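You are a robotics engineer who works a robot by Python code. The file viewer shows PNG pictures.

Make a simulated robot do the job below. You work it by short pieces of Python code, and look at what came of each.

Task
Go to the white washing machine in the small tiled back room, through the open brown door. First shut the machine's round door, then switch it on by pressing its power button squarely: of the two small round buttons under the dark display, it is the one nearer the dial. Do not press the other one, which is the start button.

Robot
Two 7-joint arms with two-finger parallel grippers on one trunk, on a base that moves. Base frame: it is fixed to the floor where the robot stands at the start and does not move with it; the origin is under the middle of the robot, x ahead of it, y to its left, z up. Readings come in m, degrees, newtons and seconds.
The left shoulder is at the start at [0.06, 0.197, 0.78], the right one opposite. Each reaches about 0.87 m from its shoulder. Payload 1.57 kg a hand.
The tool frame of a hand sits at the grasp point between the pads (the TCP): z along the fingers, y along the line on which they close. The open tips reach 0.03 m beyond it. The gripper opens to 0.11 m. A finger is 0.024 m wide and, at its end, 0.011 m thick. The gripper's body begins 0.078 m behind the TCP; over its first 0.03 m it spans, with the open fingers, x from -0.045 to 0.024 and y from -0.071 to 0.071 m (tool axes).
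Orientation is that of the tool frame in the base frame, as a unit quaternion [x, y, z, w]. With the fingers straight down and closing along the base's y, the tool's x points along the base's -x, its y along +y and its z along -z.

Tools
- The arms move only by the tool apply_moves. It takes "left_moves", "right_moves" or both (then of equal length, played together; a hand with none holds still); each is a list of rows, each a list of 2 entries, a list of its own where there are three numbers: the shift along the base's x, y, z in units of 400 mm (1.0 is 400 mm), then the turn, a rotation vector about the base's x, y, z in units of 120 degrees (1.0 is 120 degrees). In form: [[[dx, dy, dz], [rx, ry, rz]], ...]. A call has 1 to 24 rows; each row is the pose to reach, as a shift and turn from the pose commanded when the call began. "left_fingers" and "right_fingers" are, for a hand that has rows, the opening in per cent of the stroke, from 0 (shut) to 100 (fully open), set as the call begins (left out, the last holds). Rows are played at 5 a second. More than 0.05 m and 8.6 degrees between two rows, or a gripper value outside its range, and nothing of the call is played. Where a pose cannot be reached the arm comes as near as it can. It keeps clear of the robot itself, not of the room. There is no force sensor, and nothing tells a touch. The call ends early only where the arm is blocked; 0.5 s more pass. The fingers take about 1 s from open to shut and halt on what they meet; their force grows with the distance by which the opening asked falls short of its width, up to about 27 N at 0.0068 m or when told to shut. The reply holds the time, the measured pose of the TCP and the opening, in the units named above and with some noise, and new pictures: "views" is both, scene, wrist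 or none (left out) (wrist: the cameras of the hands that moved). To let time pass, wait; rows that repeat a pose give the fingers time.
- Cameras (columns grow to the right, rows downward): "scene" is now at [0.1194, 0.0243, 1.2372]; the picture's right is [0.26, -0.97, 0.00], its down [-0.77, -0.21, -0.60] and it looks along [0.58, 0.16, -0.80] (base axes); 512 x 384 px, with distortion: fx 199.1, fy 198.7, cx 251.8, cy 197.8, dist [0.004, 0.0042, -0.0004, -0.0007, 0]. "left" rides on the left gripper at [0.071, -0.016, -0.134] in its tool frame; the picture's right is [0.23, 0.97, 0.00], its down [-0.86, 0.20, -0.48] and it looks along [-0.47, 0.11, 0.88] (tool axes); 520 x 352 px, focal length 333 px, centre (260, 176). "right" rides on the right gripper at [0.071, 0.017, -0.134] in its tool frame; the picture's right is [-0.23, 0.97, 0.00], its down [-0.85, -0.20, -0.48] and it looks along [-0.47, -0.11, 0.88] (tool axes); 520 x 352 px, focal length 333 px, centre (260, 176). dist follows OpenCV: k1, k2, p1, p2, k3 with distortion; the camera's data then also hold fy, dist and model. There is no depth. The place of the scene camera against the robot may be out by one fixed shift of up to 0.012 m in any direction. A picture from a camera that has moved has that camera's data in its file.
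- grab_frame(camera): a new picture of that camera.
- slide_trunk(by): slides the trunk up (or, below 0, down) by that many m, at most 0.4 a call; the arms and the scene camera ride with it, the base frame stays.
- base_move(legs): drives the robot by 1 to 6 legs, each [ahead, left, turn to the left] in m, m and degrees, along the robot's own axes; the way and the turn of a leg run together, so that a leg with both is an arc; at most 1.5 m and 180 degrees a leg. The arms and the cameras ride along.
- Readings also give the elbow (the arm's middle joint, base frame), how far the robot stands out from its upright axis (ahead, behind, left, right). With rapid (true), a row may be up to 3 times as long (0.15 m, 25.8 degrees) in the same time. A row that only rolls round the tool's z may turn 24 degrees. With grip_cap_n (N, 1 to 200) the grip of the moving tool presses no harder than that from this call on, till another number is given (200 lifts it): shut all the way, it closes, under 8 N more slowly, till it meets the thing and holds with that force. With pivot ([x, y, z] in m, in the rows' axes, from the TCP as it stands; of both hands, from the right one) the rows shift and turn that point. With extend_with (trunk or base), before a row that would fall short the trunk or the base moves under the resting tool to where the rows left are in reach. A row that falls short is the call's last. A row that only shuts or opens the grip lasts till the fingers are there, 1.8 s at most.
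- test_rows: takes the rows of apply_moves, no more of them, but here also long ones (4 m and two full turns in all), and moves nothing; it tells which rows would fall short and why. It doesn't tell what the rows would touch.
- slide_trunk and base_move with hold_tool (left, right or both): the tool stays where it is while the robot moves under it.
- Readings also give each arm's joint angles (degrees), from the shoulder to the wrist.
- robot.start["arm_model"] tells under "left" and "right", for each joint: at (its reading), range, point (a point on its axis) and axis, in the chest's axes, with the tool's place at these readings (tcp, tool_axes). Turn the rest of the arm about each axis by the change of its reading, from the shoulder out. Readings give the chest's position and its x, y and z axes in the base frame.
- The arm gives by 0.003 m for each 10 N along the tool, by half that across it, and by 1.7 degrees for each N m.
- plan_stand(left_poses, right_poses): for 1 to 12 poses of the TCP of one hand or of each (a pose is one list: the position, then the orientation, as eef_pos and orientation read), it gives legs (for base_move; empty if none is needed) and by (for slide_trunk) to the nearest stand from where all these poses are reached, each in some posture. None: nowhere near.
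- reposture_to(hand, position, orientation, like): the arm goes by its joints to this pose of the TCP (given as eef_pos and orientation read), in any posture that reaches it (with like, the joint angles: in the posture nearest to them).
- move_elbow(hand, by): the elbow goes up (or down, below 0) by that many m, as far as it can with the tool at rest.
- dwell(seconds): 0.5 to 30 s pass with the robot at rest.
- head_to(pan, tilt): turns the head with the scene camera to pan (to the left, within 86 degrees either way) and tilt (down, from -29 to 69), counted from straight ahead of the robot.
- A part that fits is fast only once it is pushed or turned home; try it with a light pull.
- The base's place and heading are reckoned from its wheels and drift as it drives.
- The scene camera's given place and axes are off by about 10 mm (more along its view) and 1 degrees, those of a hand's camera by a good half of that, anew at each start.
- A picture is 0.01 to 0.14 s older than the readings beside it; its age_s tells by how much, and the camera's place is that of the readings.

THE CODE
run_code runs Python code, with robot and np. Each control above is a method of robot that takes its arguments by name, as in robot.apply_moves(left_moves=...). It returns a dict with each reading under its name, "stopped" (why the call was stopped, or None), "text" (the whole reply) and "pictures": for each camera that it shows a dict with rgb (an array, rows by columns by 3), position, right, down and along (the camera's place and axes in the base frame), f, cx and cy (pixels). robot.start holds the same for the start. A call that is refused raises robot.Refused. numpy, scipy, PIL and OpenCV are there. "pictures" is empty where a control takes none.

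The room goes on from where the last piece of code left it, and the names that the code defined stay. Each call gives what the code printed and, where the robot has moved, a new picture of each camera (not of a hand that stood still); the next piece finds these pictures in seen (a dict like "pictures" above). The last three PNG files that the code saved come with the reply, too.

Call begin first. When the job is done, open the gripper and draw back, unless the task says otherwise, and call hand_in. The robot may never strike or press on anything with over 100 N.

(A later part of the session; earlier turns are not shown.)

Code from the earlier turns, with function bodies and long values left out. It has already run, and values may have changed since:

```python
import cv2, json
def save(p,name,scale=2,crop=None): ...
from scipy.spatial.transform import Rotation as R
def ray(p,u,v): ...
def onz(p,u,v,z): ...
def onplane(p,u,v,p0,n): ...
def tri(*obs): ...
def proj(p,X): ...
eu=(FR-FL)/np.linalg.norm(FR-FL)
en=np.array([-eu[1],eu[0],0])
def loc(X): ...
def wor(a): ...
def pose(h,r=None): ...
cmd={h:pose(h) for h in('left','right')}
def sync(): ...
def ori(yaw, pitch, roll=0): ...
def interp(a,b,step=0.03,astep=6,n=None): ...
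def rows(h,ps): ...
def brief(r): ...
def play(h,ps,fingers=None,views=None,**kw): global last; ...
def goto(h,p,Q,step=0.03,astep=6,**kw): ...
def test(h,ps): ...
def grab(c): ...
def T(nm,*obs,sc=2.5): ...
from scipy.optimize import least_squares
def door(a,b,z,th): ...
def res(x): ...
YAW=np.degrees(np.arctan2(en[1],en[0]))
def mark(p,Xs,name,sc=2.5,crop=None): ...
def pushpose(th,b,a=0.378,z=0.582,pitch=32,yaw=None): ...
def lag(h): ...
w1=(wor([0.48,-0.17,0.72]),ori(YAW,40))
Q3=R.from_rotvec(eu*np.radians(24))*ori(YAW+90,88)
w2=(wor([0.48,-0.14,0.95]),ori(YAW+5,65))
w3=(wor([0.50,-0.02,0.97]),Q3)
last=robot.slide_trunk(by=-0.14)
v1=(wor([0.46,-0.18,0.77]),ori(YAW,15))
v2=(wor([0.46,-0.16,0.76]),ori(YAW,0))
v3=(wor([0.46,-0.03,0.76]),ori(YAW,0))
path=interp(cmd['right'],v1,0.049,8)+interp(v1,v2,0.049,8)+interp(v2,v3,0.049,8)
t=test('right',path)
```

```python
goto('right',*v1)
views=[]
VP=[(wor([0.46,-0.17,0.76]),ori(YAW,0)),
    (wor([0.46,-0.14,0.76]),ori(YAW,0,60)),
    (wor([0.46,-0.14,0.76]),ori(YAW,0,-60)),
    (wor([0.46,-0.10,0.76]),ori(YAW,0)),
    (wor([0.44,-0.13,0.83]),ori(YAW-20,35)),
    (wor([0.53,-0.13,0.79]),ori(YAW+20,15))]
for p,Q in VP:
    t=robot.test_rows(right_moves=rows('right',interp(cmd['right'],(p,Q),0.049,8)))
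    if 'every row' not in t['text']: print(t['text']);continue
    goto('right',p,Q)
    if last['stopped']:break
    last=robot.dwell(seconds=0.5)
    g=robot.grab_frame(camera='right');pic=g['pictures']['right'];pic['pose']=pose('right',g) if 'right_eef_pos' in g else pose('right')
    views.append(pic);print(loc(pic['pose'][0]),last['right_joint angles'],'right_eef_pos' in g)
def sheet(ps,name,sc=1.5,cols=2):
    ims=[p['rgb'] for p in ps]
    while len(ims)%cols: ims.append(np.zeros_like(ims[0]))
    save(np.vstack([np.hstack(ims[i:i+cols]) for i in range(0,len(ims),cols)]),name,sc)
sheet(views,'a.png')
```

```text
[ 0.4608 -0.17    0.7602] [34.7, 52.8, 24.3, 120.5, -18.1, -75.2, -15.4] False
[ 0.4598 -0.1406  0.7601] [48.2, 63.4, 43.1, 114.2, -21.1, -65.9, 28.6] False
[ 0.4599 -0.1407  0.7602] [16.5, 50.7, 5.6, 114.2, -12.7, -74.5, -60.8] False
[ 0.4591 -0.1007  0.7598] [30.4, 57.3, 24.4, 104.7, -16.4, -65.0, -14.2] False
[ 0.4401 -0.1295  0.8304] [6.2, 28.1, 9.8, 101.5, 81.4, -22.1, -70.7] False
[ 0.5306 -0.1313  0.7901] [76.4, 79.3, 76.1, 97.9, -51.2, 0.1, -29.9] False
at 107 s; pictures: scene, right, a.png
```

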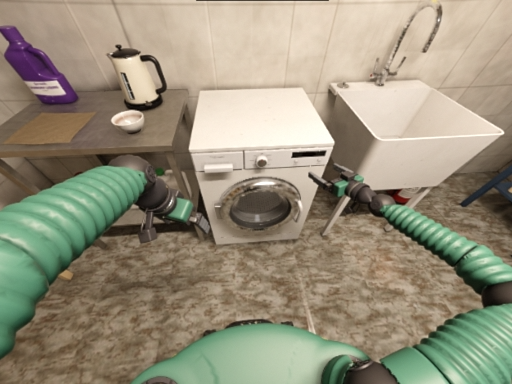

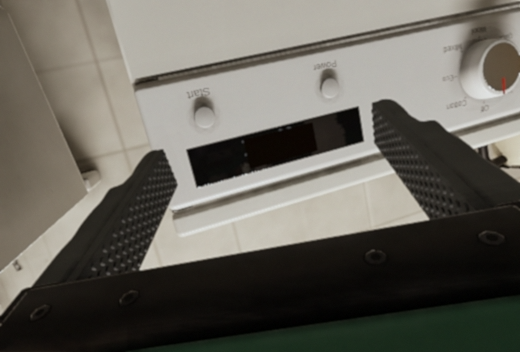

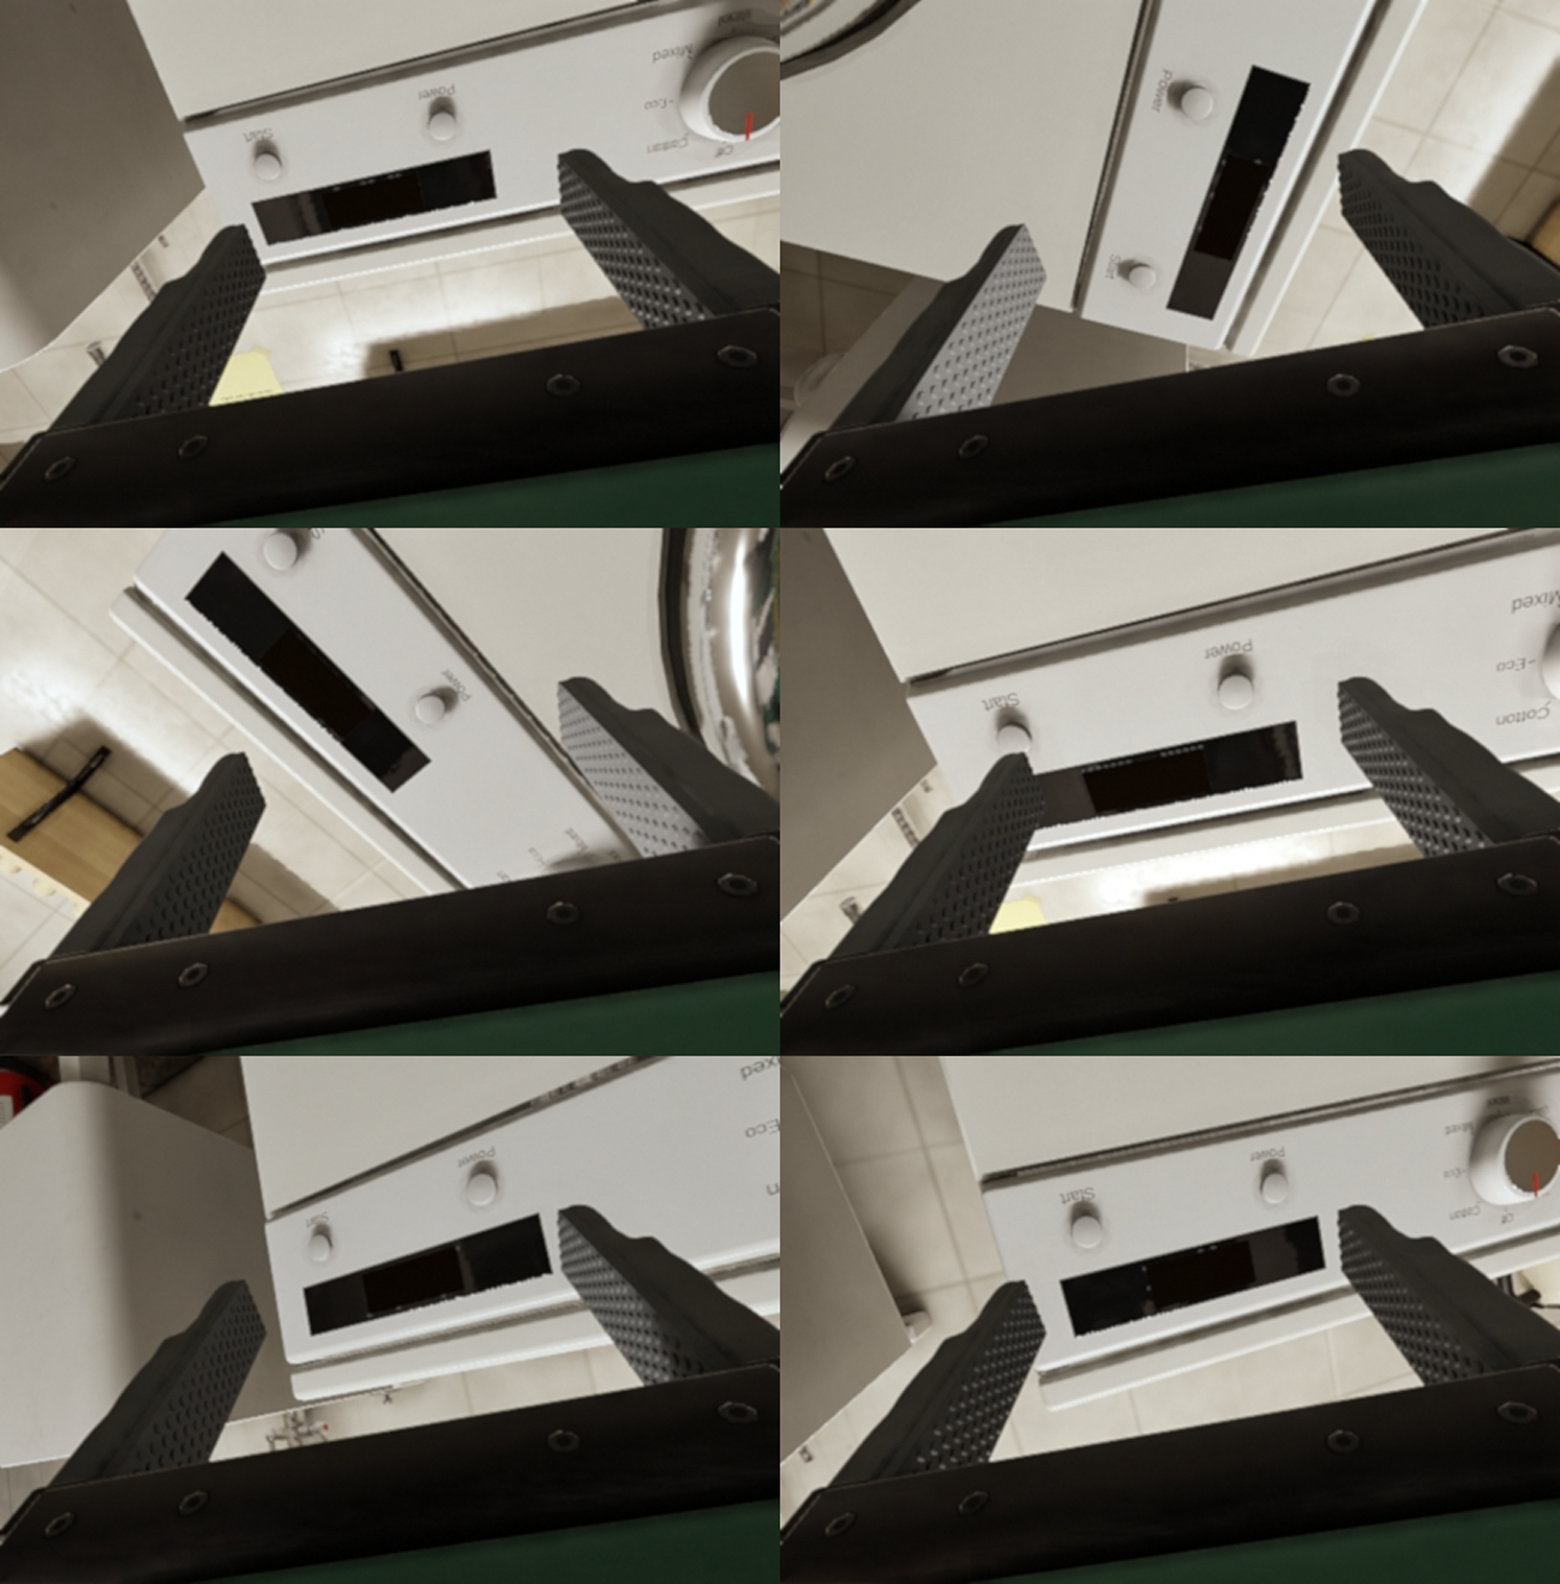

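```python
obs=[dict(P=(442,126),S=(266,166),A=(490,150),B=(497,196),C=(251,203),D=(268,245)),
dict(P=(1197,103),S=(1141,276),A=(1254,65),B=(1310,84),C=(1166,307),D=(1213,320)),
dict(P=(430,709),S=(280,550),A=(431,761),B=(393,793),C=(223,551),D=(185,598)),
dict(P=(1235,692),A=(1297,720),B=(1302,778)),
dict(P=(482,1189),S=(319,1247),A=(540,1213),B=(553,1272),C=(303,1289),D=(311,1336)),
dict(P=(1274,1189),S=(1086,1232),A=(1319,1215),B=(1325,1267),C=(1059,1281),D=(1076,1336))]
O=[]
for i,o in enumerate(obs):
    for k,(u,v) in o.items(): O.append((i,k,(u-780*(i%2)+.5)/1.5-.5,(v-528*(i//2)+.5)/1.5-.5))
keys='PSABCD'
X0={k:tri(*[(views[i],u,v) for i,kk,u,v in O if kk==k]) for k in keys}
for k in keys: print(k,loc(X0[k][0]),X0[k][1])
def corr(p,c):
    M=np.column_stack([p['right'],p['down'],p['along']])
    q=dict(p);q['position']=p['position']+M@c[:3]
    M2=M@R.from_rotvec(c[3:6]).as_matrix();q['right'],q['down'],q['along']=M2.T
    return q
def res(x):
    c=x[:6];P=dict(zip(keys,x[6:].reshape(-1,3)))
    vs=[corr(p,c) for p in views]
    r=[(proj(vs[i],P[k])-[u,v])/1.0 for i,k,u,v in O]
    return np.concatenate(r+[c[:3]/0.005,c[3:]/np.radians(0.6)])
f=least_squares(res,np.concatenate([np.zeros(6)]+[X0[k][0] for k in keys]),x_scale=0.01)
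cc=f.x[:6];PT=dict(zip(keys,f.x[6:].reshape(-1,3)))
print('corr',cc[:3],np.degrees(cc[3:]),'rms',np.sqrt(np.mean(f.fun[:-6]**2)))
sd=np.sqrt(np.diag(np.linalg.inv(f.jac.T@f.jac)));print('sd',sd[:9])
for k in keys: print(k,PT[k],loc(PT[k]))
for a,b in('PS','AC','BD'):
    d=PT[b]-PT[a];print(a,b,np.degrees(np.arctan2(d[1],d[0]))+90,np.linalg.norm(d))
p,Q=views[3]['pose']
mark(corr(views[3],cc),[p+Q.apply([sx*0.012,sy*0.055,0.03]) for sx in(-1,1) for sy in(-1,1)]+[PT['P']],'a.png',3)
```

```text
P [ 0.4315 -0.0185  0.7613] [0.0012, 0.0045, 0.0051, 0.0005, 0.0012, 0.0015]
S [ 0.537  -0.0158  0.7611] [0.0012, 0.0043, 0.0048, 0.0015, 0.0015]
A [ 0.4066 -0.0173  0.7816] [0.0009, 0.005, 0.0055, 0.0012, 0.0011, 0.0023]
B [ 0.4068 -0.017   0.8114] [0.0015, 0.0044, 0.0049, 0.0009, 0.0009, 0.0015]
C [ 0.5559 -0.0122  0.7821] [0.0017, 0.0044, 0.005, 0.001, 0.0012]
D [ 0.5553 -0.0133  0.8123] [0.0016, 0.0051, 0.0052, 0.001, 0.0016]
corr [-0.0032  0.0006  0.0029] [-0.1544 -0.4117  0.078 ] rms 0.5381909341878214
sd [0.0014 0.0014 0.0026 0.0048 0.0052 0.0071 0.0009 0.0006 0.0004]
P [0.8733 0.1141 0.7619] [ 0.4366 -0.0192  0.7619]
S [0.9238 0.0232 0.7614] [ 0.5406 -0.0176  0.7614]
A [0.8631 0.1366 0.782 ] [ 0.412  -0.0176  0.782 ]
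B [0.8635 0.1364 0.8116] [ 0.4123 -0.0173  0.8116]
C [0.9356 0.0083 0.782 ] [ 0.5593 -0.0142  0.782 ]
D [0.9346 0.0082 0.8117] [ 0.5589 -0.0152  0.8117]
P S 29.048493953636445 0.10406028881215444
A C 29.500707904119288 0.14737537791805752
B D 28.99615915827509 0.14658973960995253
at 107 s; pictures: a.png
```

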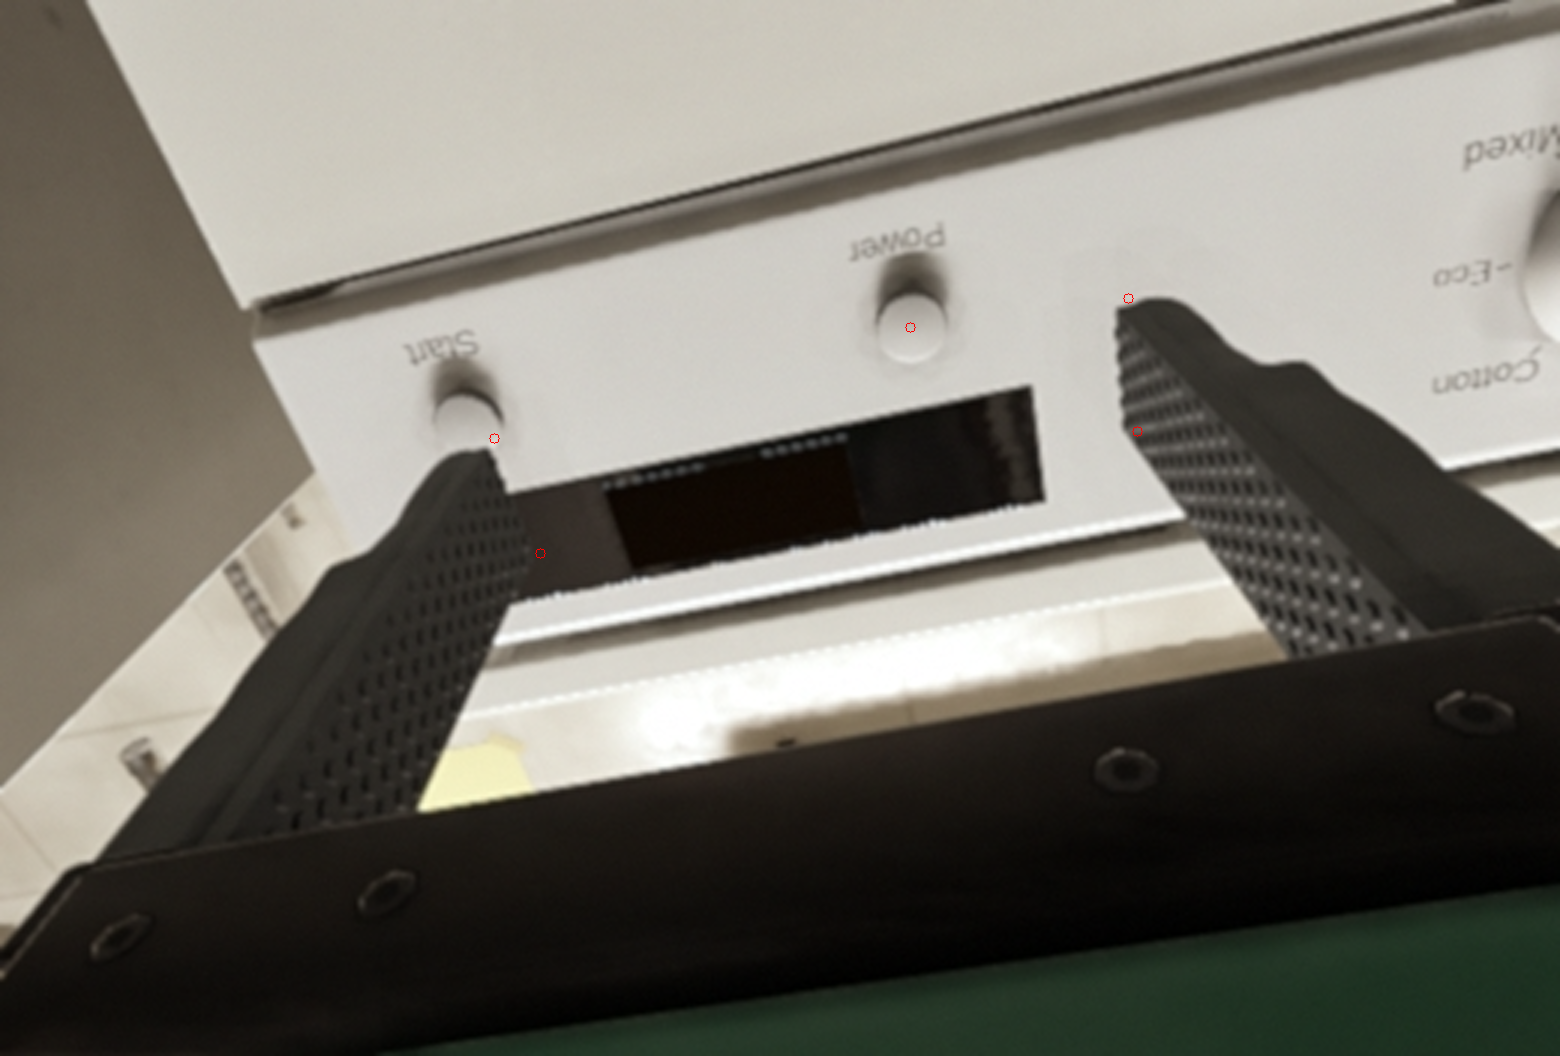

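```python
BY=29.2;Qb=ori(BY,0);nb=Qb.apply([0,0,1]);ub=np.array([nb[1],-nb[0],0]);B=PT['P'].copy()
def bp(gap,off=np.zeros(3)): return (B-nb*(gap+0.03)+off,Qb)
goto('right',*bp(0.09),fingers=0)
goto('right',*bp(0.05),step=0.015)
lv=(wor([0.20,-0.20,0.86]),ori(YAW-52,38))
t=test('left',interp(cmd['left'],lv,0.049,8))
if 'every row' in t['text']: goto('left',*lv)
def tip(r=None):
    p,Q=pose('right',r);d=p+Q.apply([0,0,0.03])-B
    return np.array([d@ub,d@nb,d[2]])*1000
ts=[]
for i in range(4):
    last=robot.dwell(seconds=0.5);ts.append(tip())
brief(last);print(np.round(ts,1),np.degrees((pose('right')[1]*Qb.inv()).as_rotvec()))
R13,L13=grab('right'),grab('left')
mark(corr(R13,cc),[B],'a.png',2.5);mark(L13,[B],'b.png',2.5)
```

```text
every row is in reach
t 114.2 stopped None base [0.0526, -0.0516, 29.2] chest [0.0552, -0.05, 0.8797]
  left [0.6, 0.2385, 0.8591] [0.185, 0.88, -0.09, 0.428] 0.1099 [14.0, 27.7, 28.3, 96.9, 51.2, 28.5, -85.6] elbow [0.1482, 0.2553, 1.1408]
  right [0.8025, 0.0742, 0.7613] [-0.178, 0.686, 0.179, 0.683] 0.0001 [51.2, 74.5, 55.7, 105.6, -21.0, -56.7, -44.6] elbow [0.4925, -0.2798, 0.9445]
[[  0.3 -51.4  -0.6]
 [  0.4 -51.3  -0.8]
 [  0.4 -51.3  -0.7]
 [  0.3 -51.3  -0.7]] [0.0171 0.2556 0.0315]
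at 114 s; pictures: scene, right, left, a.png, b.png
```

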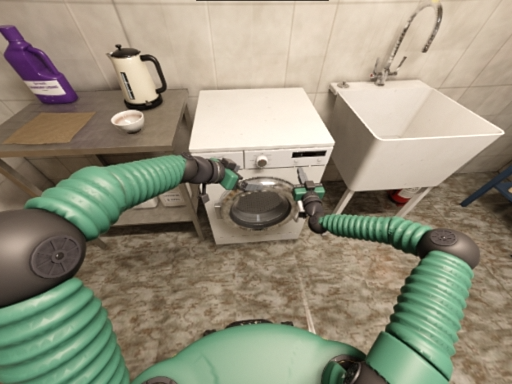

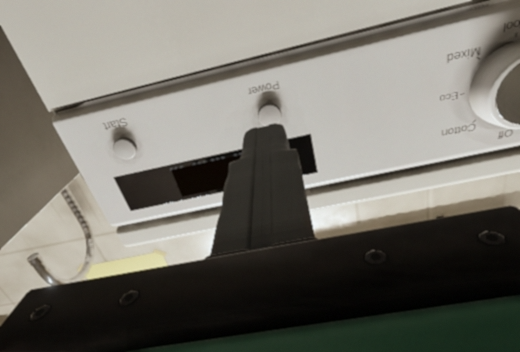

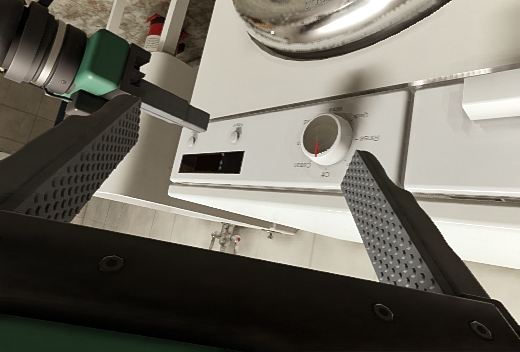

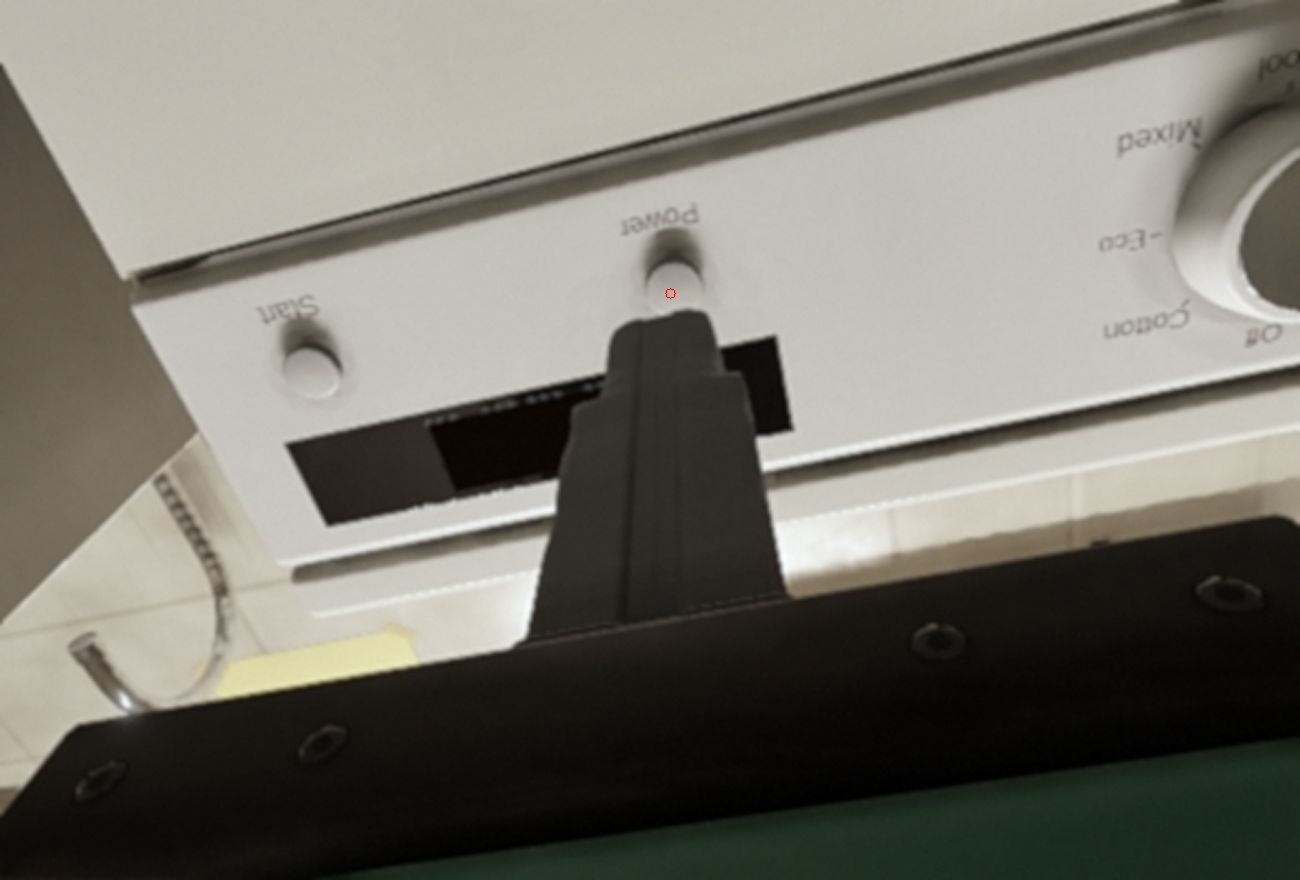

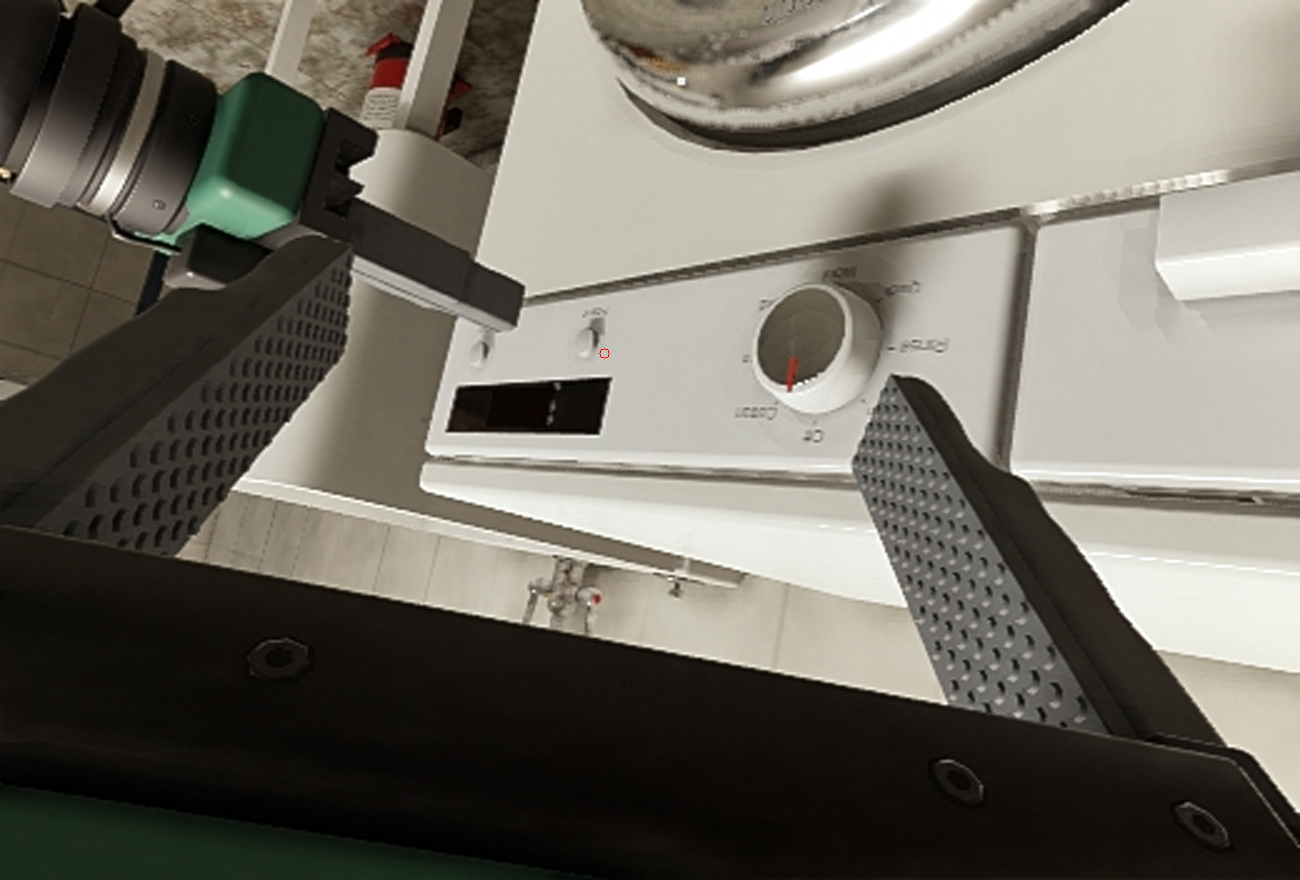

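```python
off=np.array([0,0,0.0006])-ub*0.0006
goto('right',*bp(0.010,off),step=0.008)
last=robot.dwell(seconds=0.5);print(tip())
L14,R14=grab('left'),grab('right')
save(L14,'a.png',8,(150,85,290,195));save(R14,'b.png',2.5)
```

```text
[  0.7303 -10.0256  -0.2874]
at 116 s; pictures: scene, right, a.png, b.png
```

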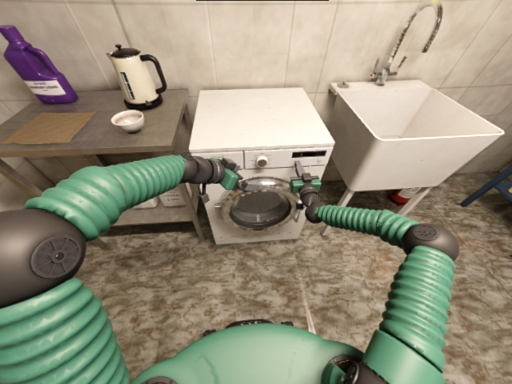

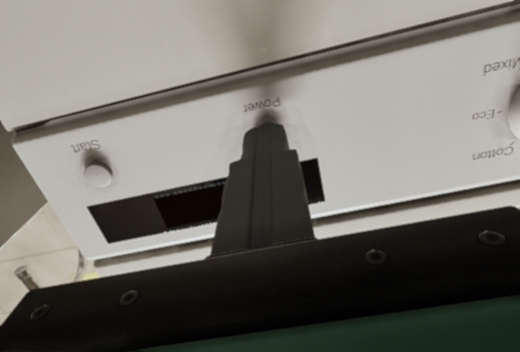

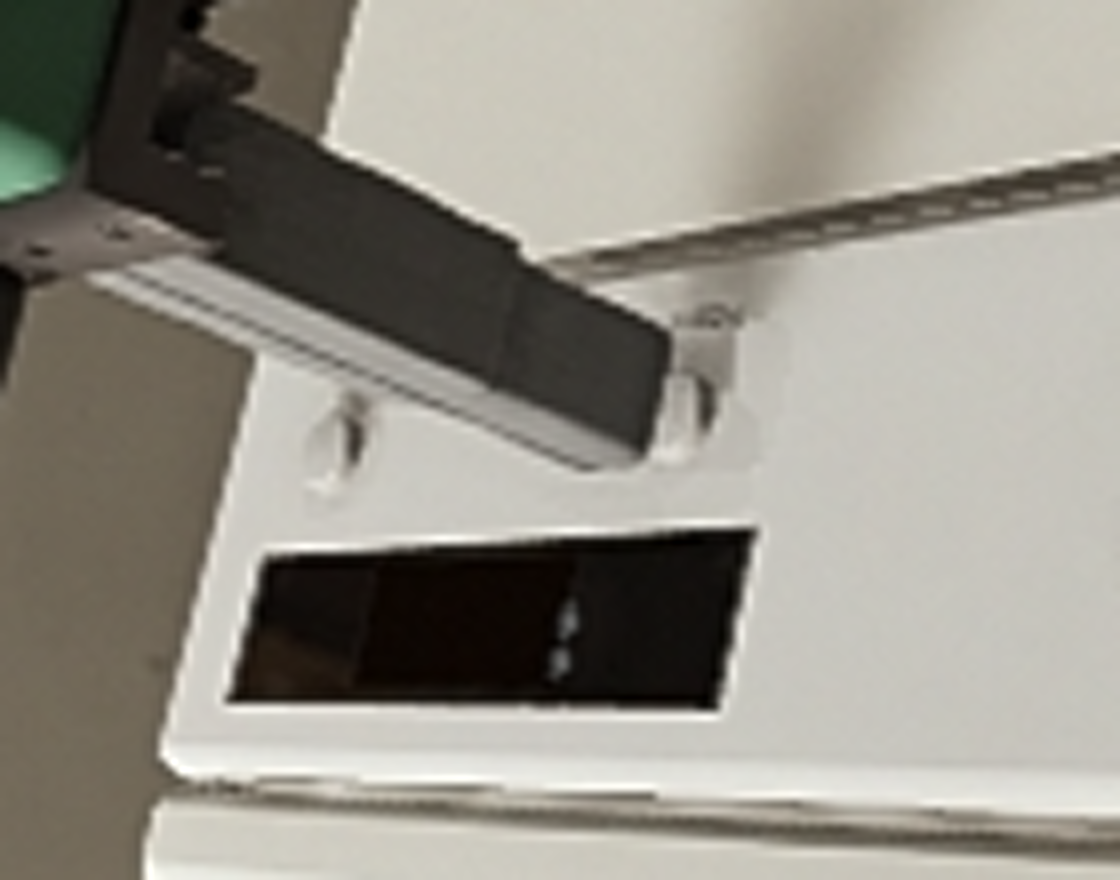

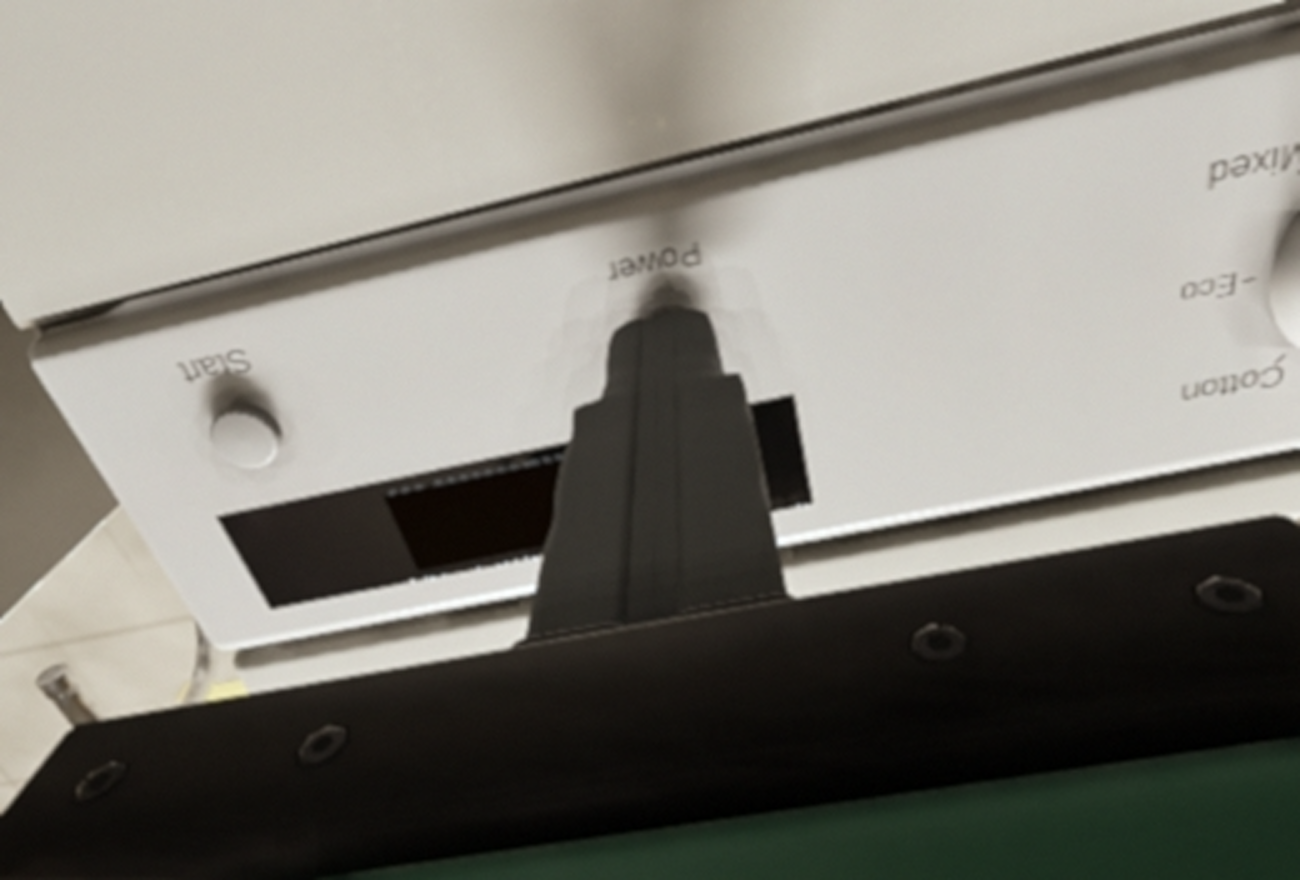

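```python
def disp(p):
    q=corr(p,cc)
    pts=[PT['A']+(PT['C']-PT['A'])*a+(PT['B']-PT['A'])*b for a,b in((.45,.2),(.7,.2),(.7,.8),(.45,.8))]
    m=np.zeros(p['rgb'].shape[:2],np.uint8);cv2.fillPoly(m,[np.round([proj(q,X) for X in pts]).astype(np.int32)],1)
    return np.percentile(p['rgb'][m>0].max(1),95)
print('dark',disp(R14))
shots=[]
for g in(0.004,0.0,-0.002,-0.004,-0.006,-0.008,-0.010):
    r=play('right',[bp(g,off)],views='wrist');t_=tip();pic=r['pictures']['right'];shots.append(pic);d=disp(pic)
    print(g,np.round(t_,1),'lag',round(-g*1000-t_[1],1),'disp',d,r['time'])
    if r['stopped'] or d>90 or -g*1000-t_[1]>4:break
L15=grab('left')
goto('right',*bp(0.012,off),step=0.01)
goto('right',*bp(0.09,off),step=0.02)
R16,L16=grab('right'),grab('left')
save(L15,'a.png',8,(150,85,290,195));save(R16,'b.png',2.5);sheet(shots[-4:],'c.png')
```

```text
dark 16.0
0.004 [ 0.2 -4.8  1.1] lag 0.8 disp 28.299999999999955 117.1
0.0 [ 1.2 -0.9  0.2] lag 0.9 disp 248.0 117.6
at 120 s; pictures: scene, right, a.png, b.png, c.png
```

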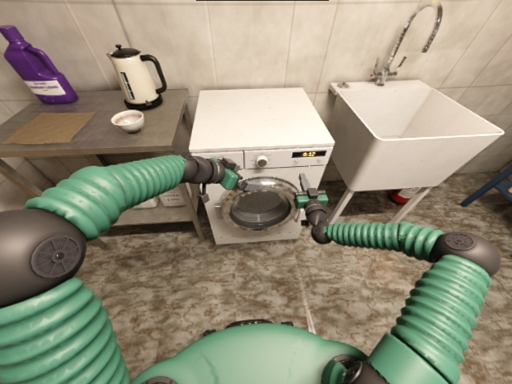

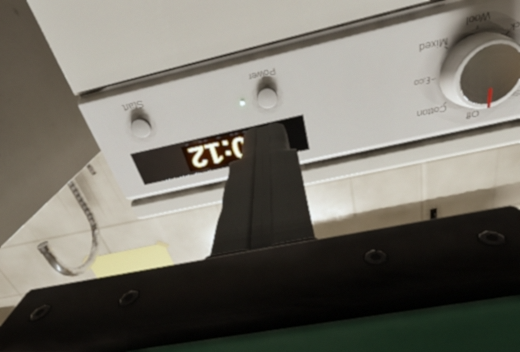

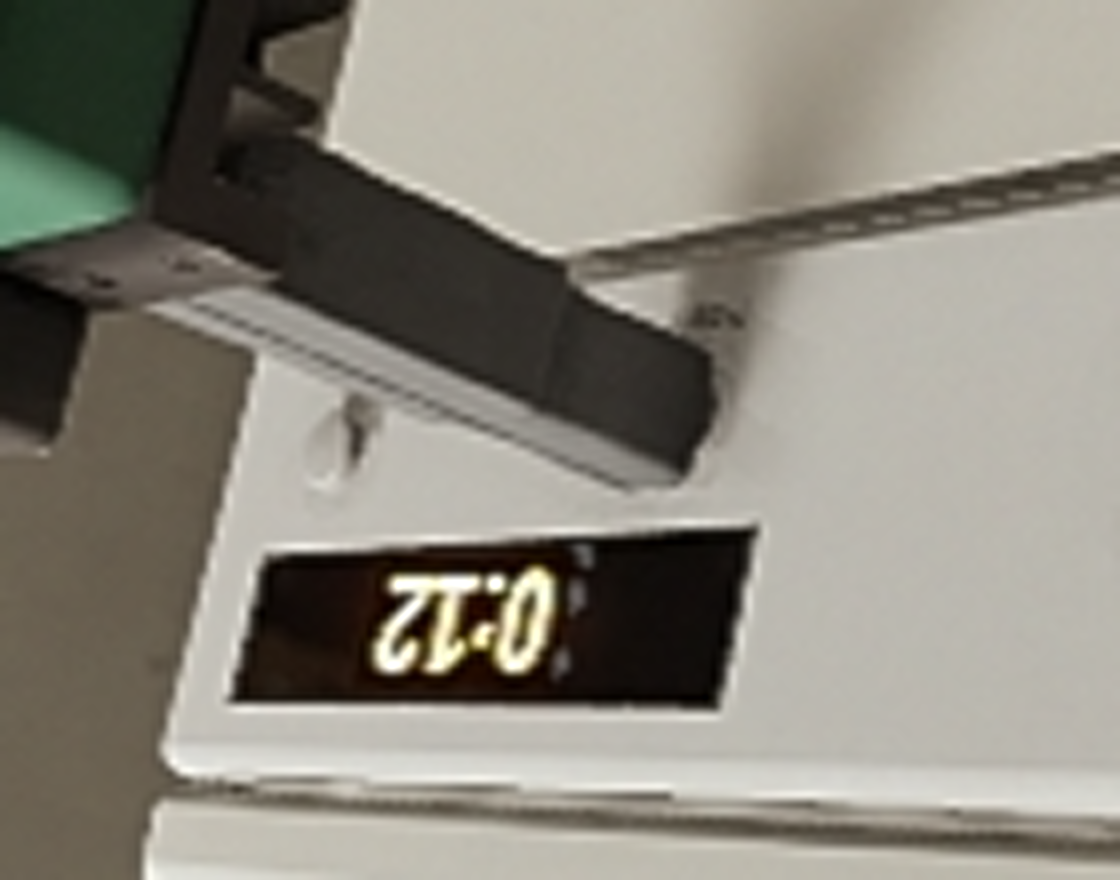

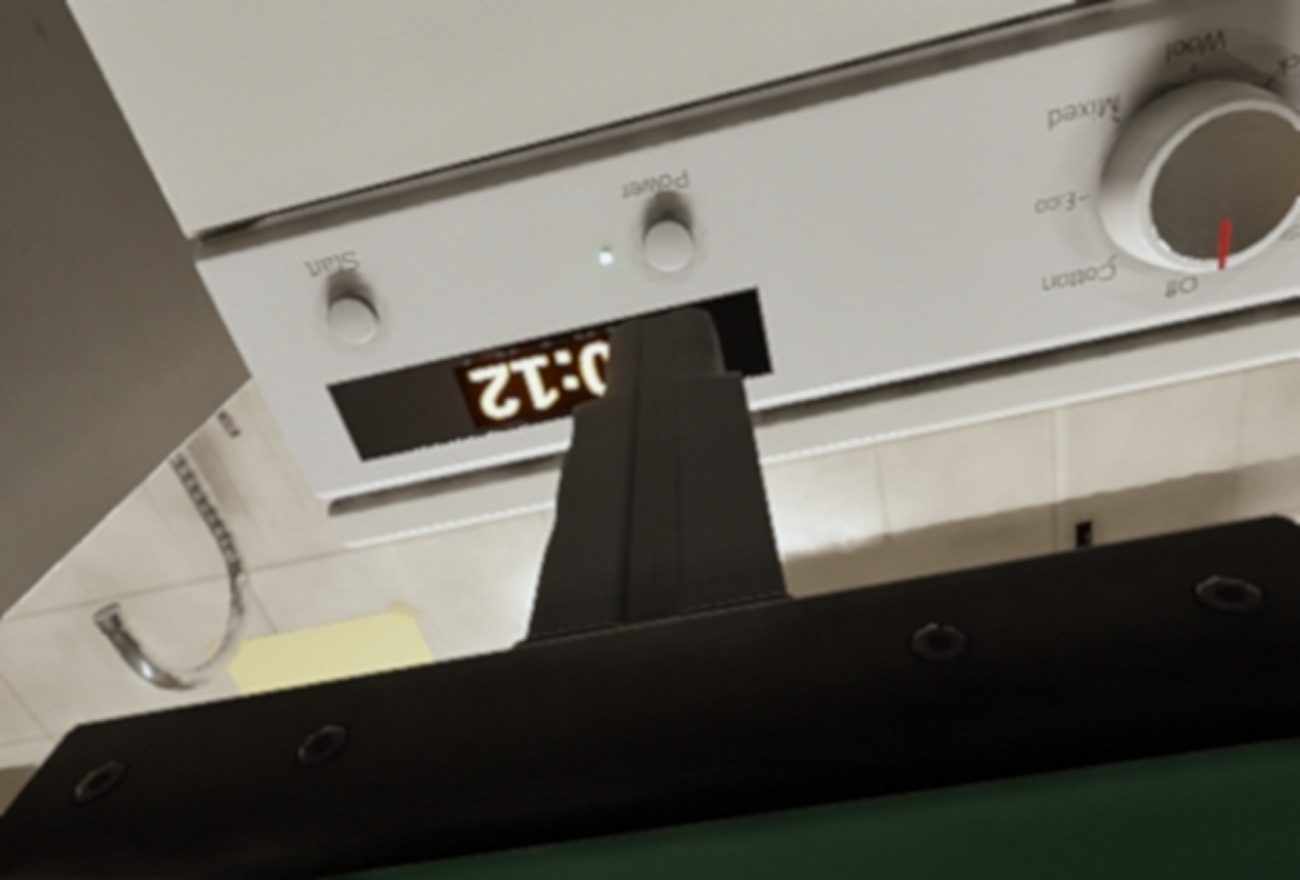

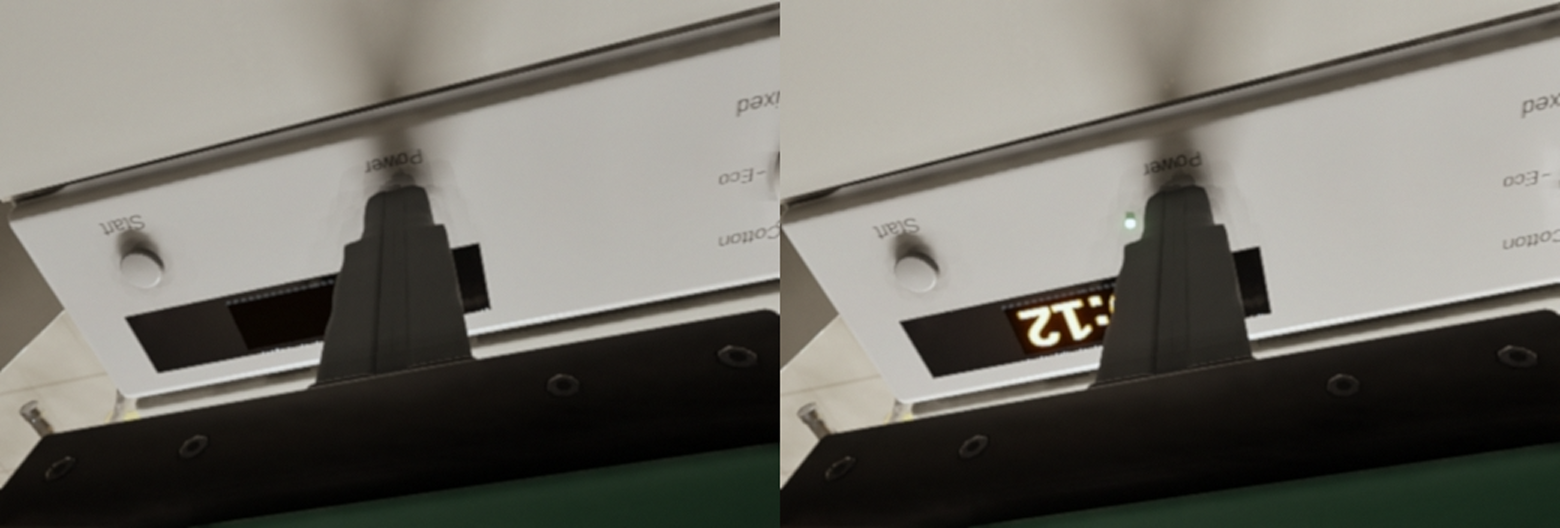

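```python
goto('right',wor([0.52,-0.26,0.82]),ori(YAW,40),fingers=100)
goto('left',wor([0.08,-0.30,0.90]),ori(YAW-30,55))
last=robot.dwell(seconds=6);brief(last)
Sf,Rf,Lf=grab('scene'),grab('right'),grab('left')
save(Sf,'a.png',6,(175,80,355,260));save(np.ascontiguousarray(Rf['rgb'][::-1,::-1]),'b.png',2);save(np.ascontiguousarray(Lf['rgb'][::-1,::-1]),'c.png',2)
```

```text
t 129.7 stopped None base [0.0526, -0.0516, 29.2] chest [0.0531, -0.0511, 0.8799]
  left [0.4545, 0.2947, 0.8988] [0.016, 0.954, -0.004, 0.301] 0.1099 [10.6, 1.0, 13.9, 112.6, 25.5, 37.3, -44.1] elbow [0.0464, 0.17, 1.1884]
  right [0.7004, -0.0739, 0.8193] [-0.221, 0.879, 0.102, 0.411] 0.1096 [79.3, 22.3, 63.6, 125.2, 14.4, -3.1, -40.3] elbow [0.3126, -0.2765, 1.1637]
at 130 s; pictures: scene, right, left, a.png, b.png, c.png
```

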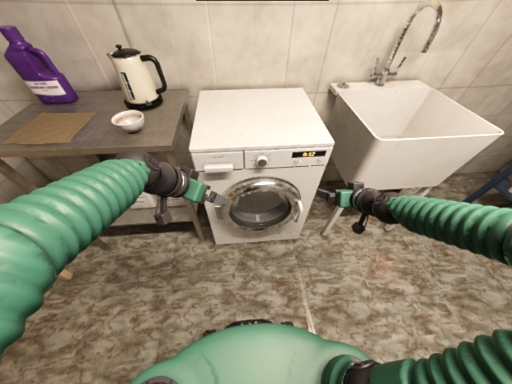

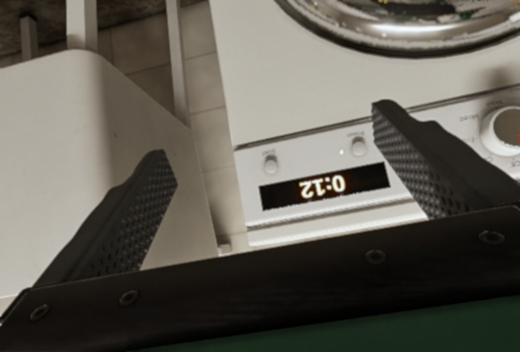

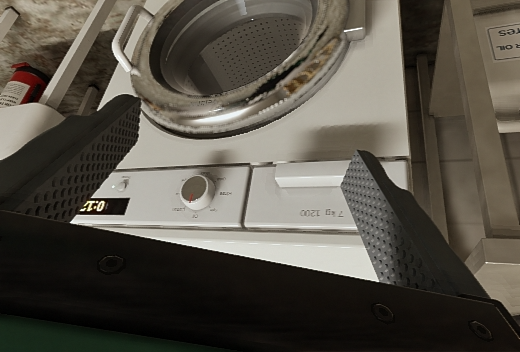

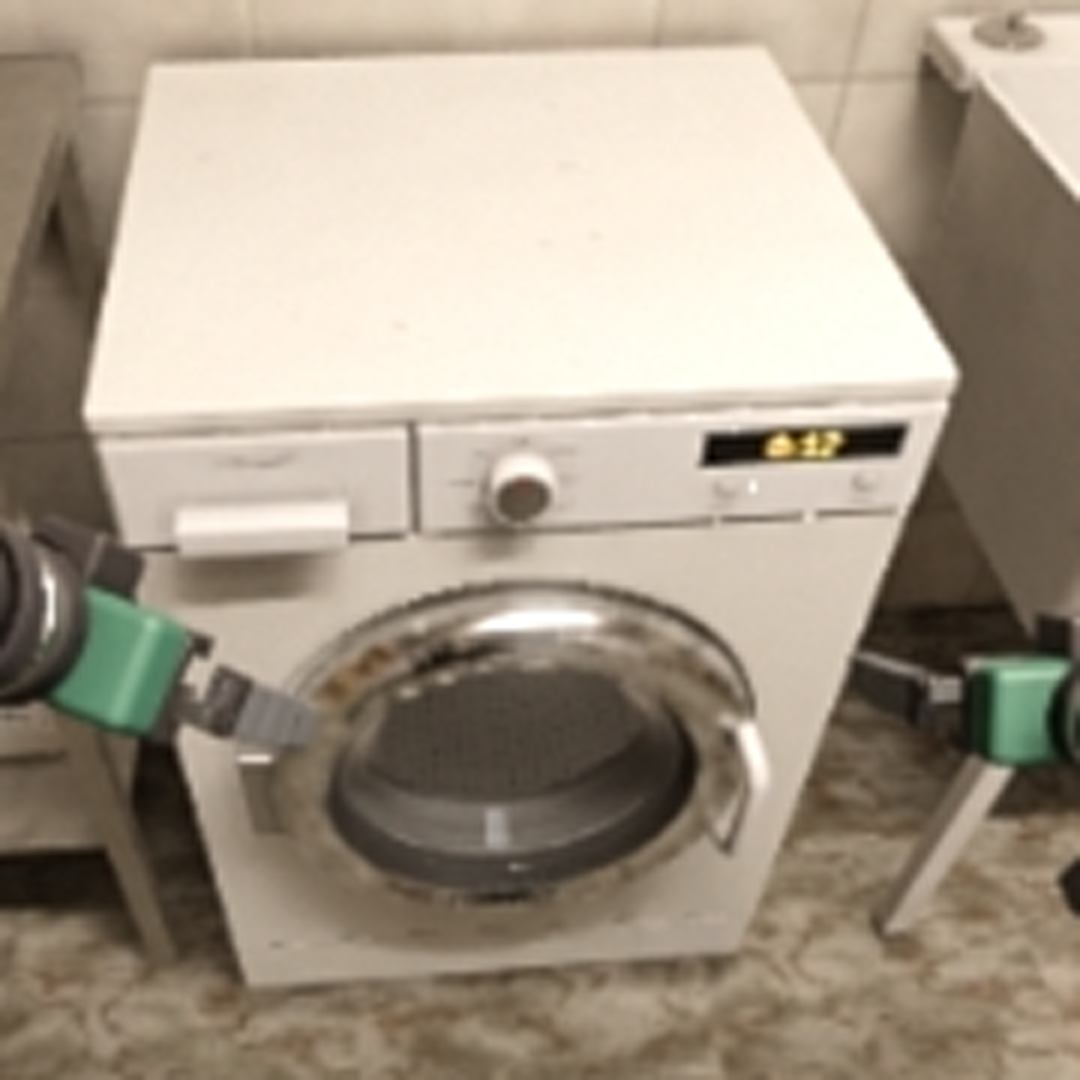

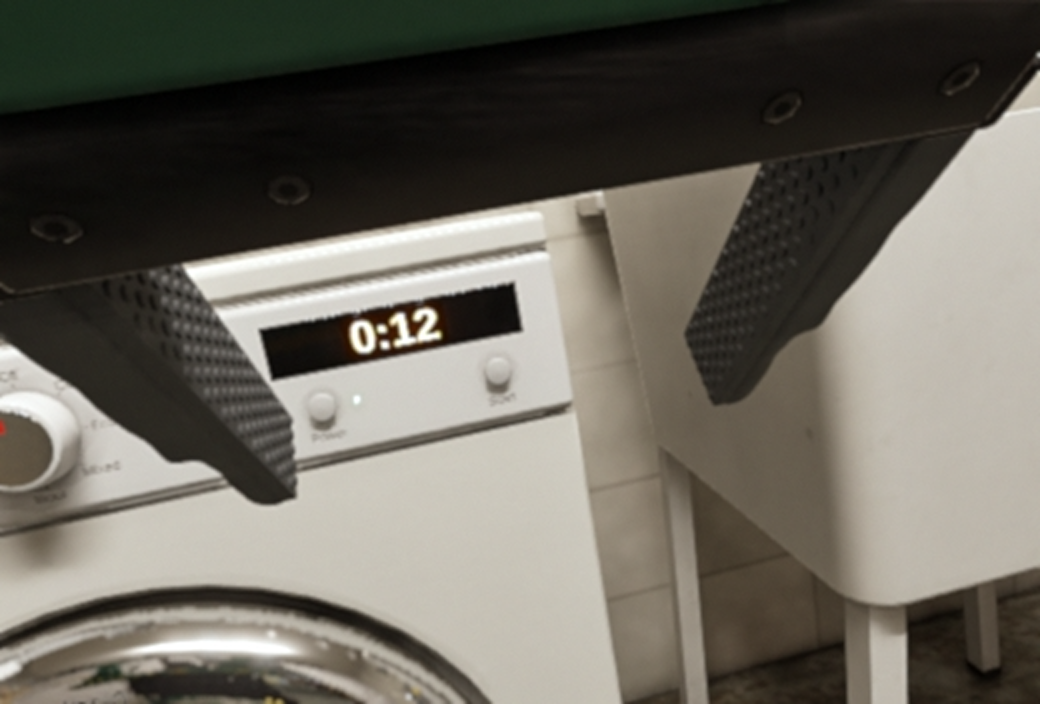

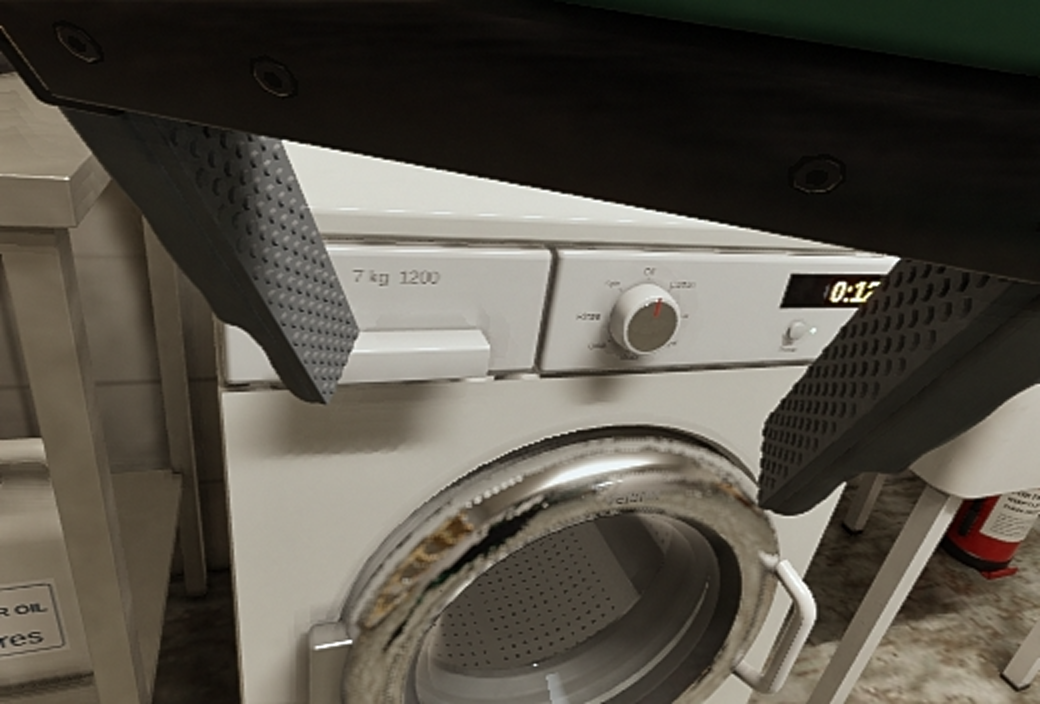

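Request:
hand_in()

```text
Handed in.
```

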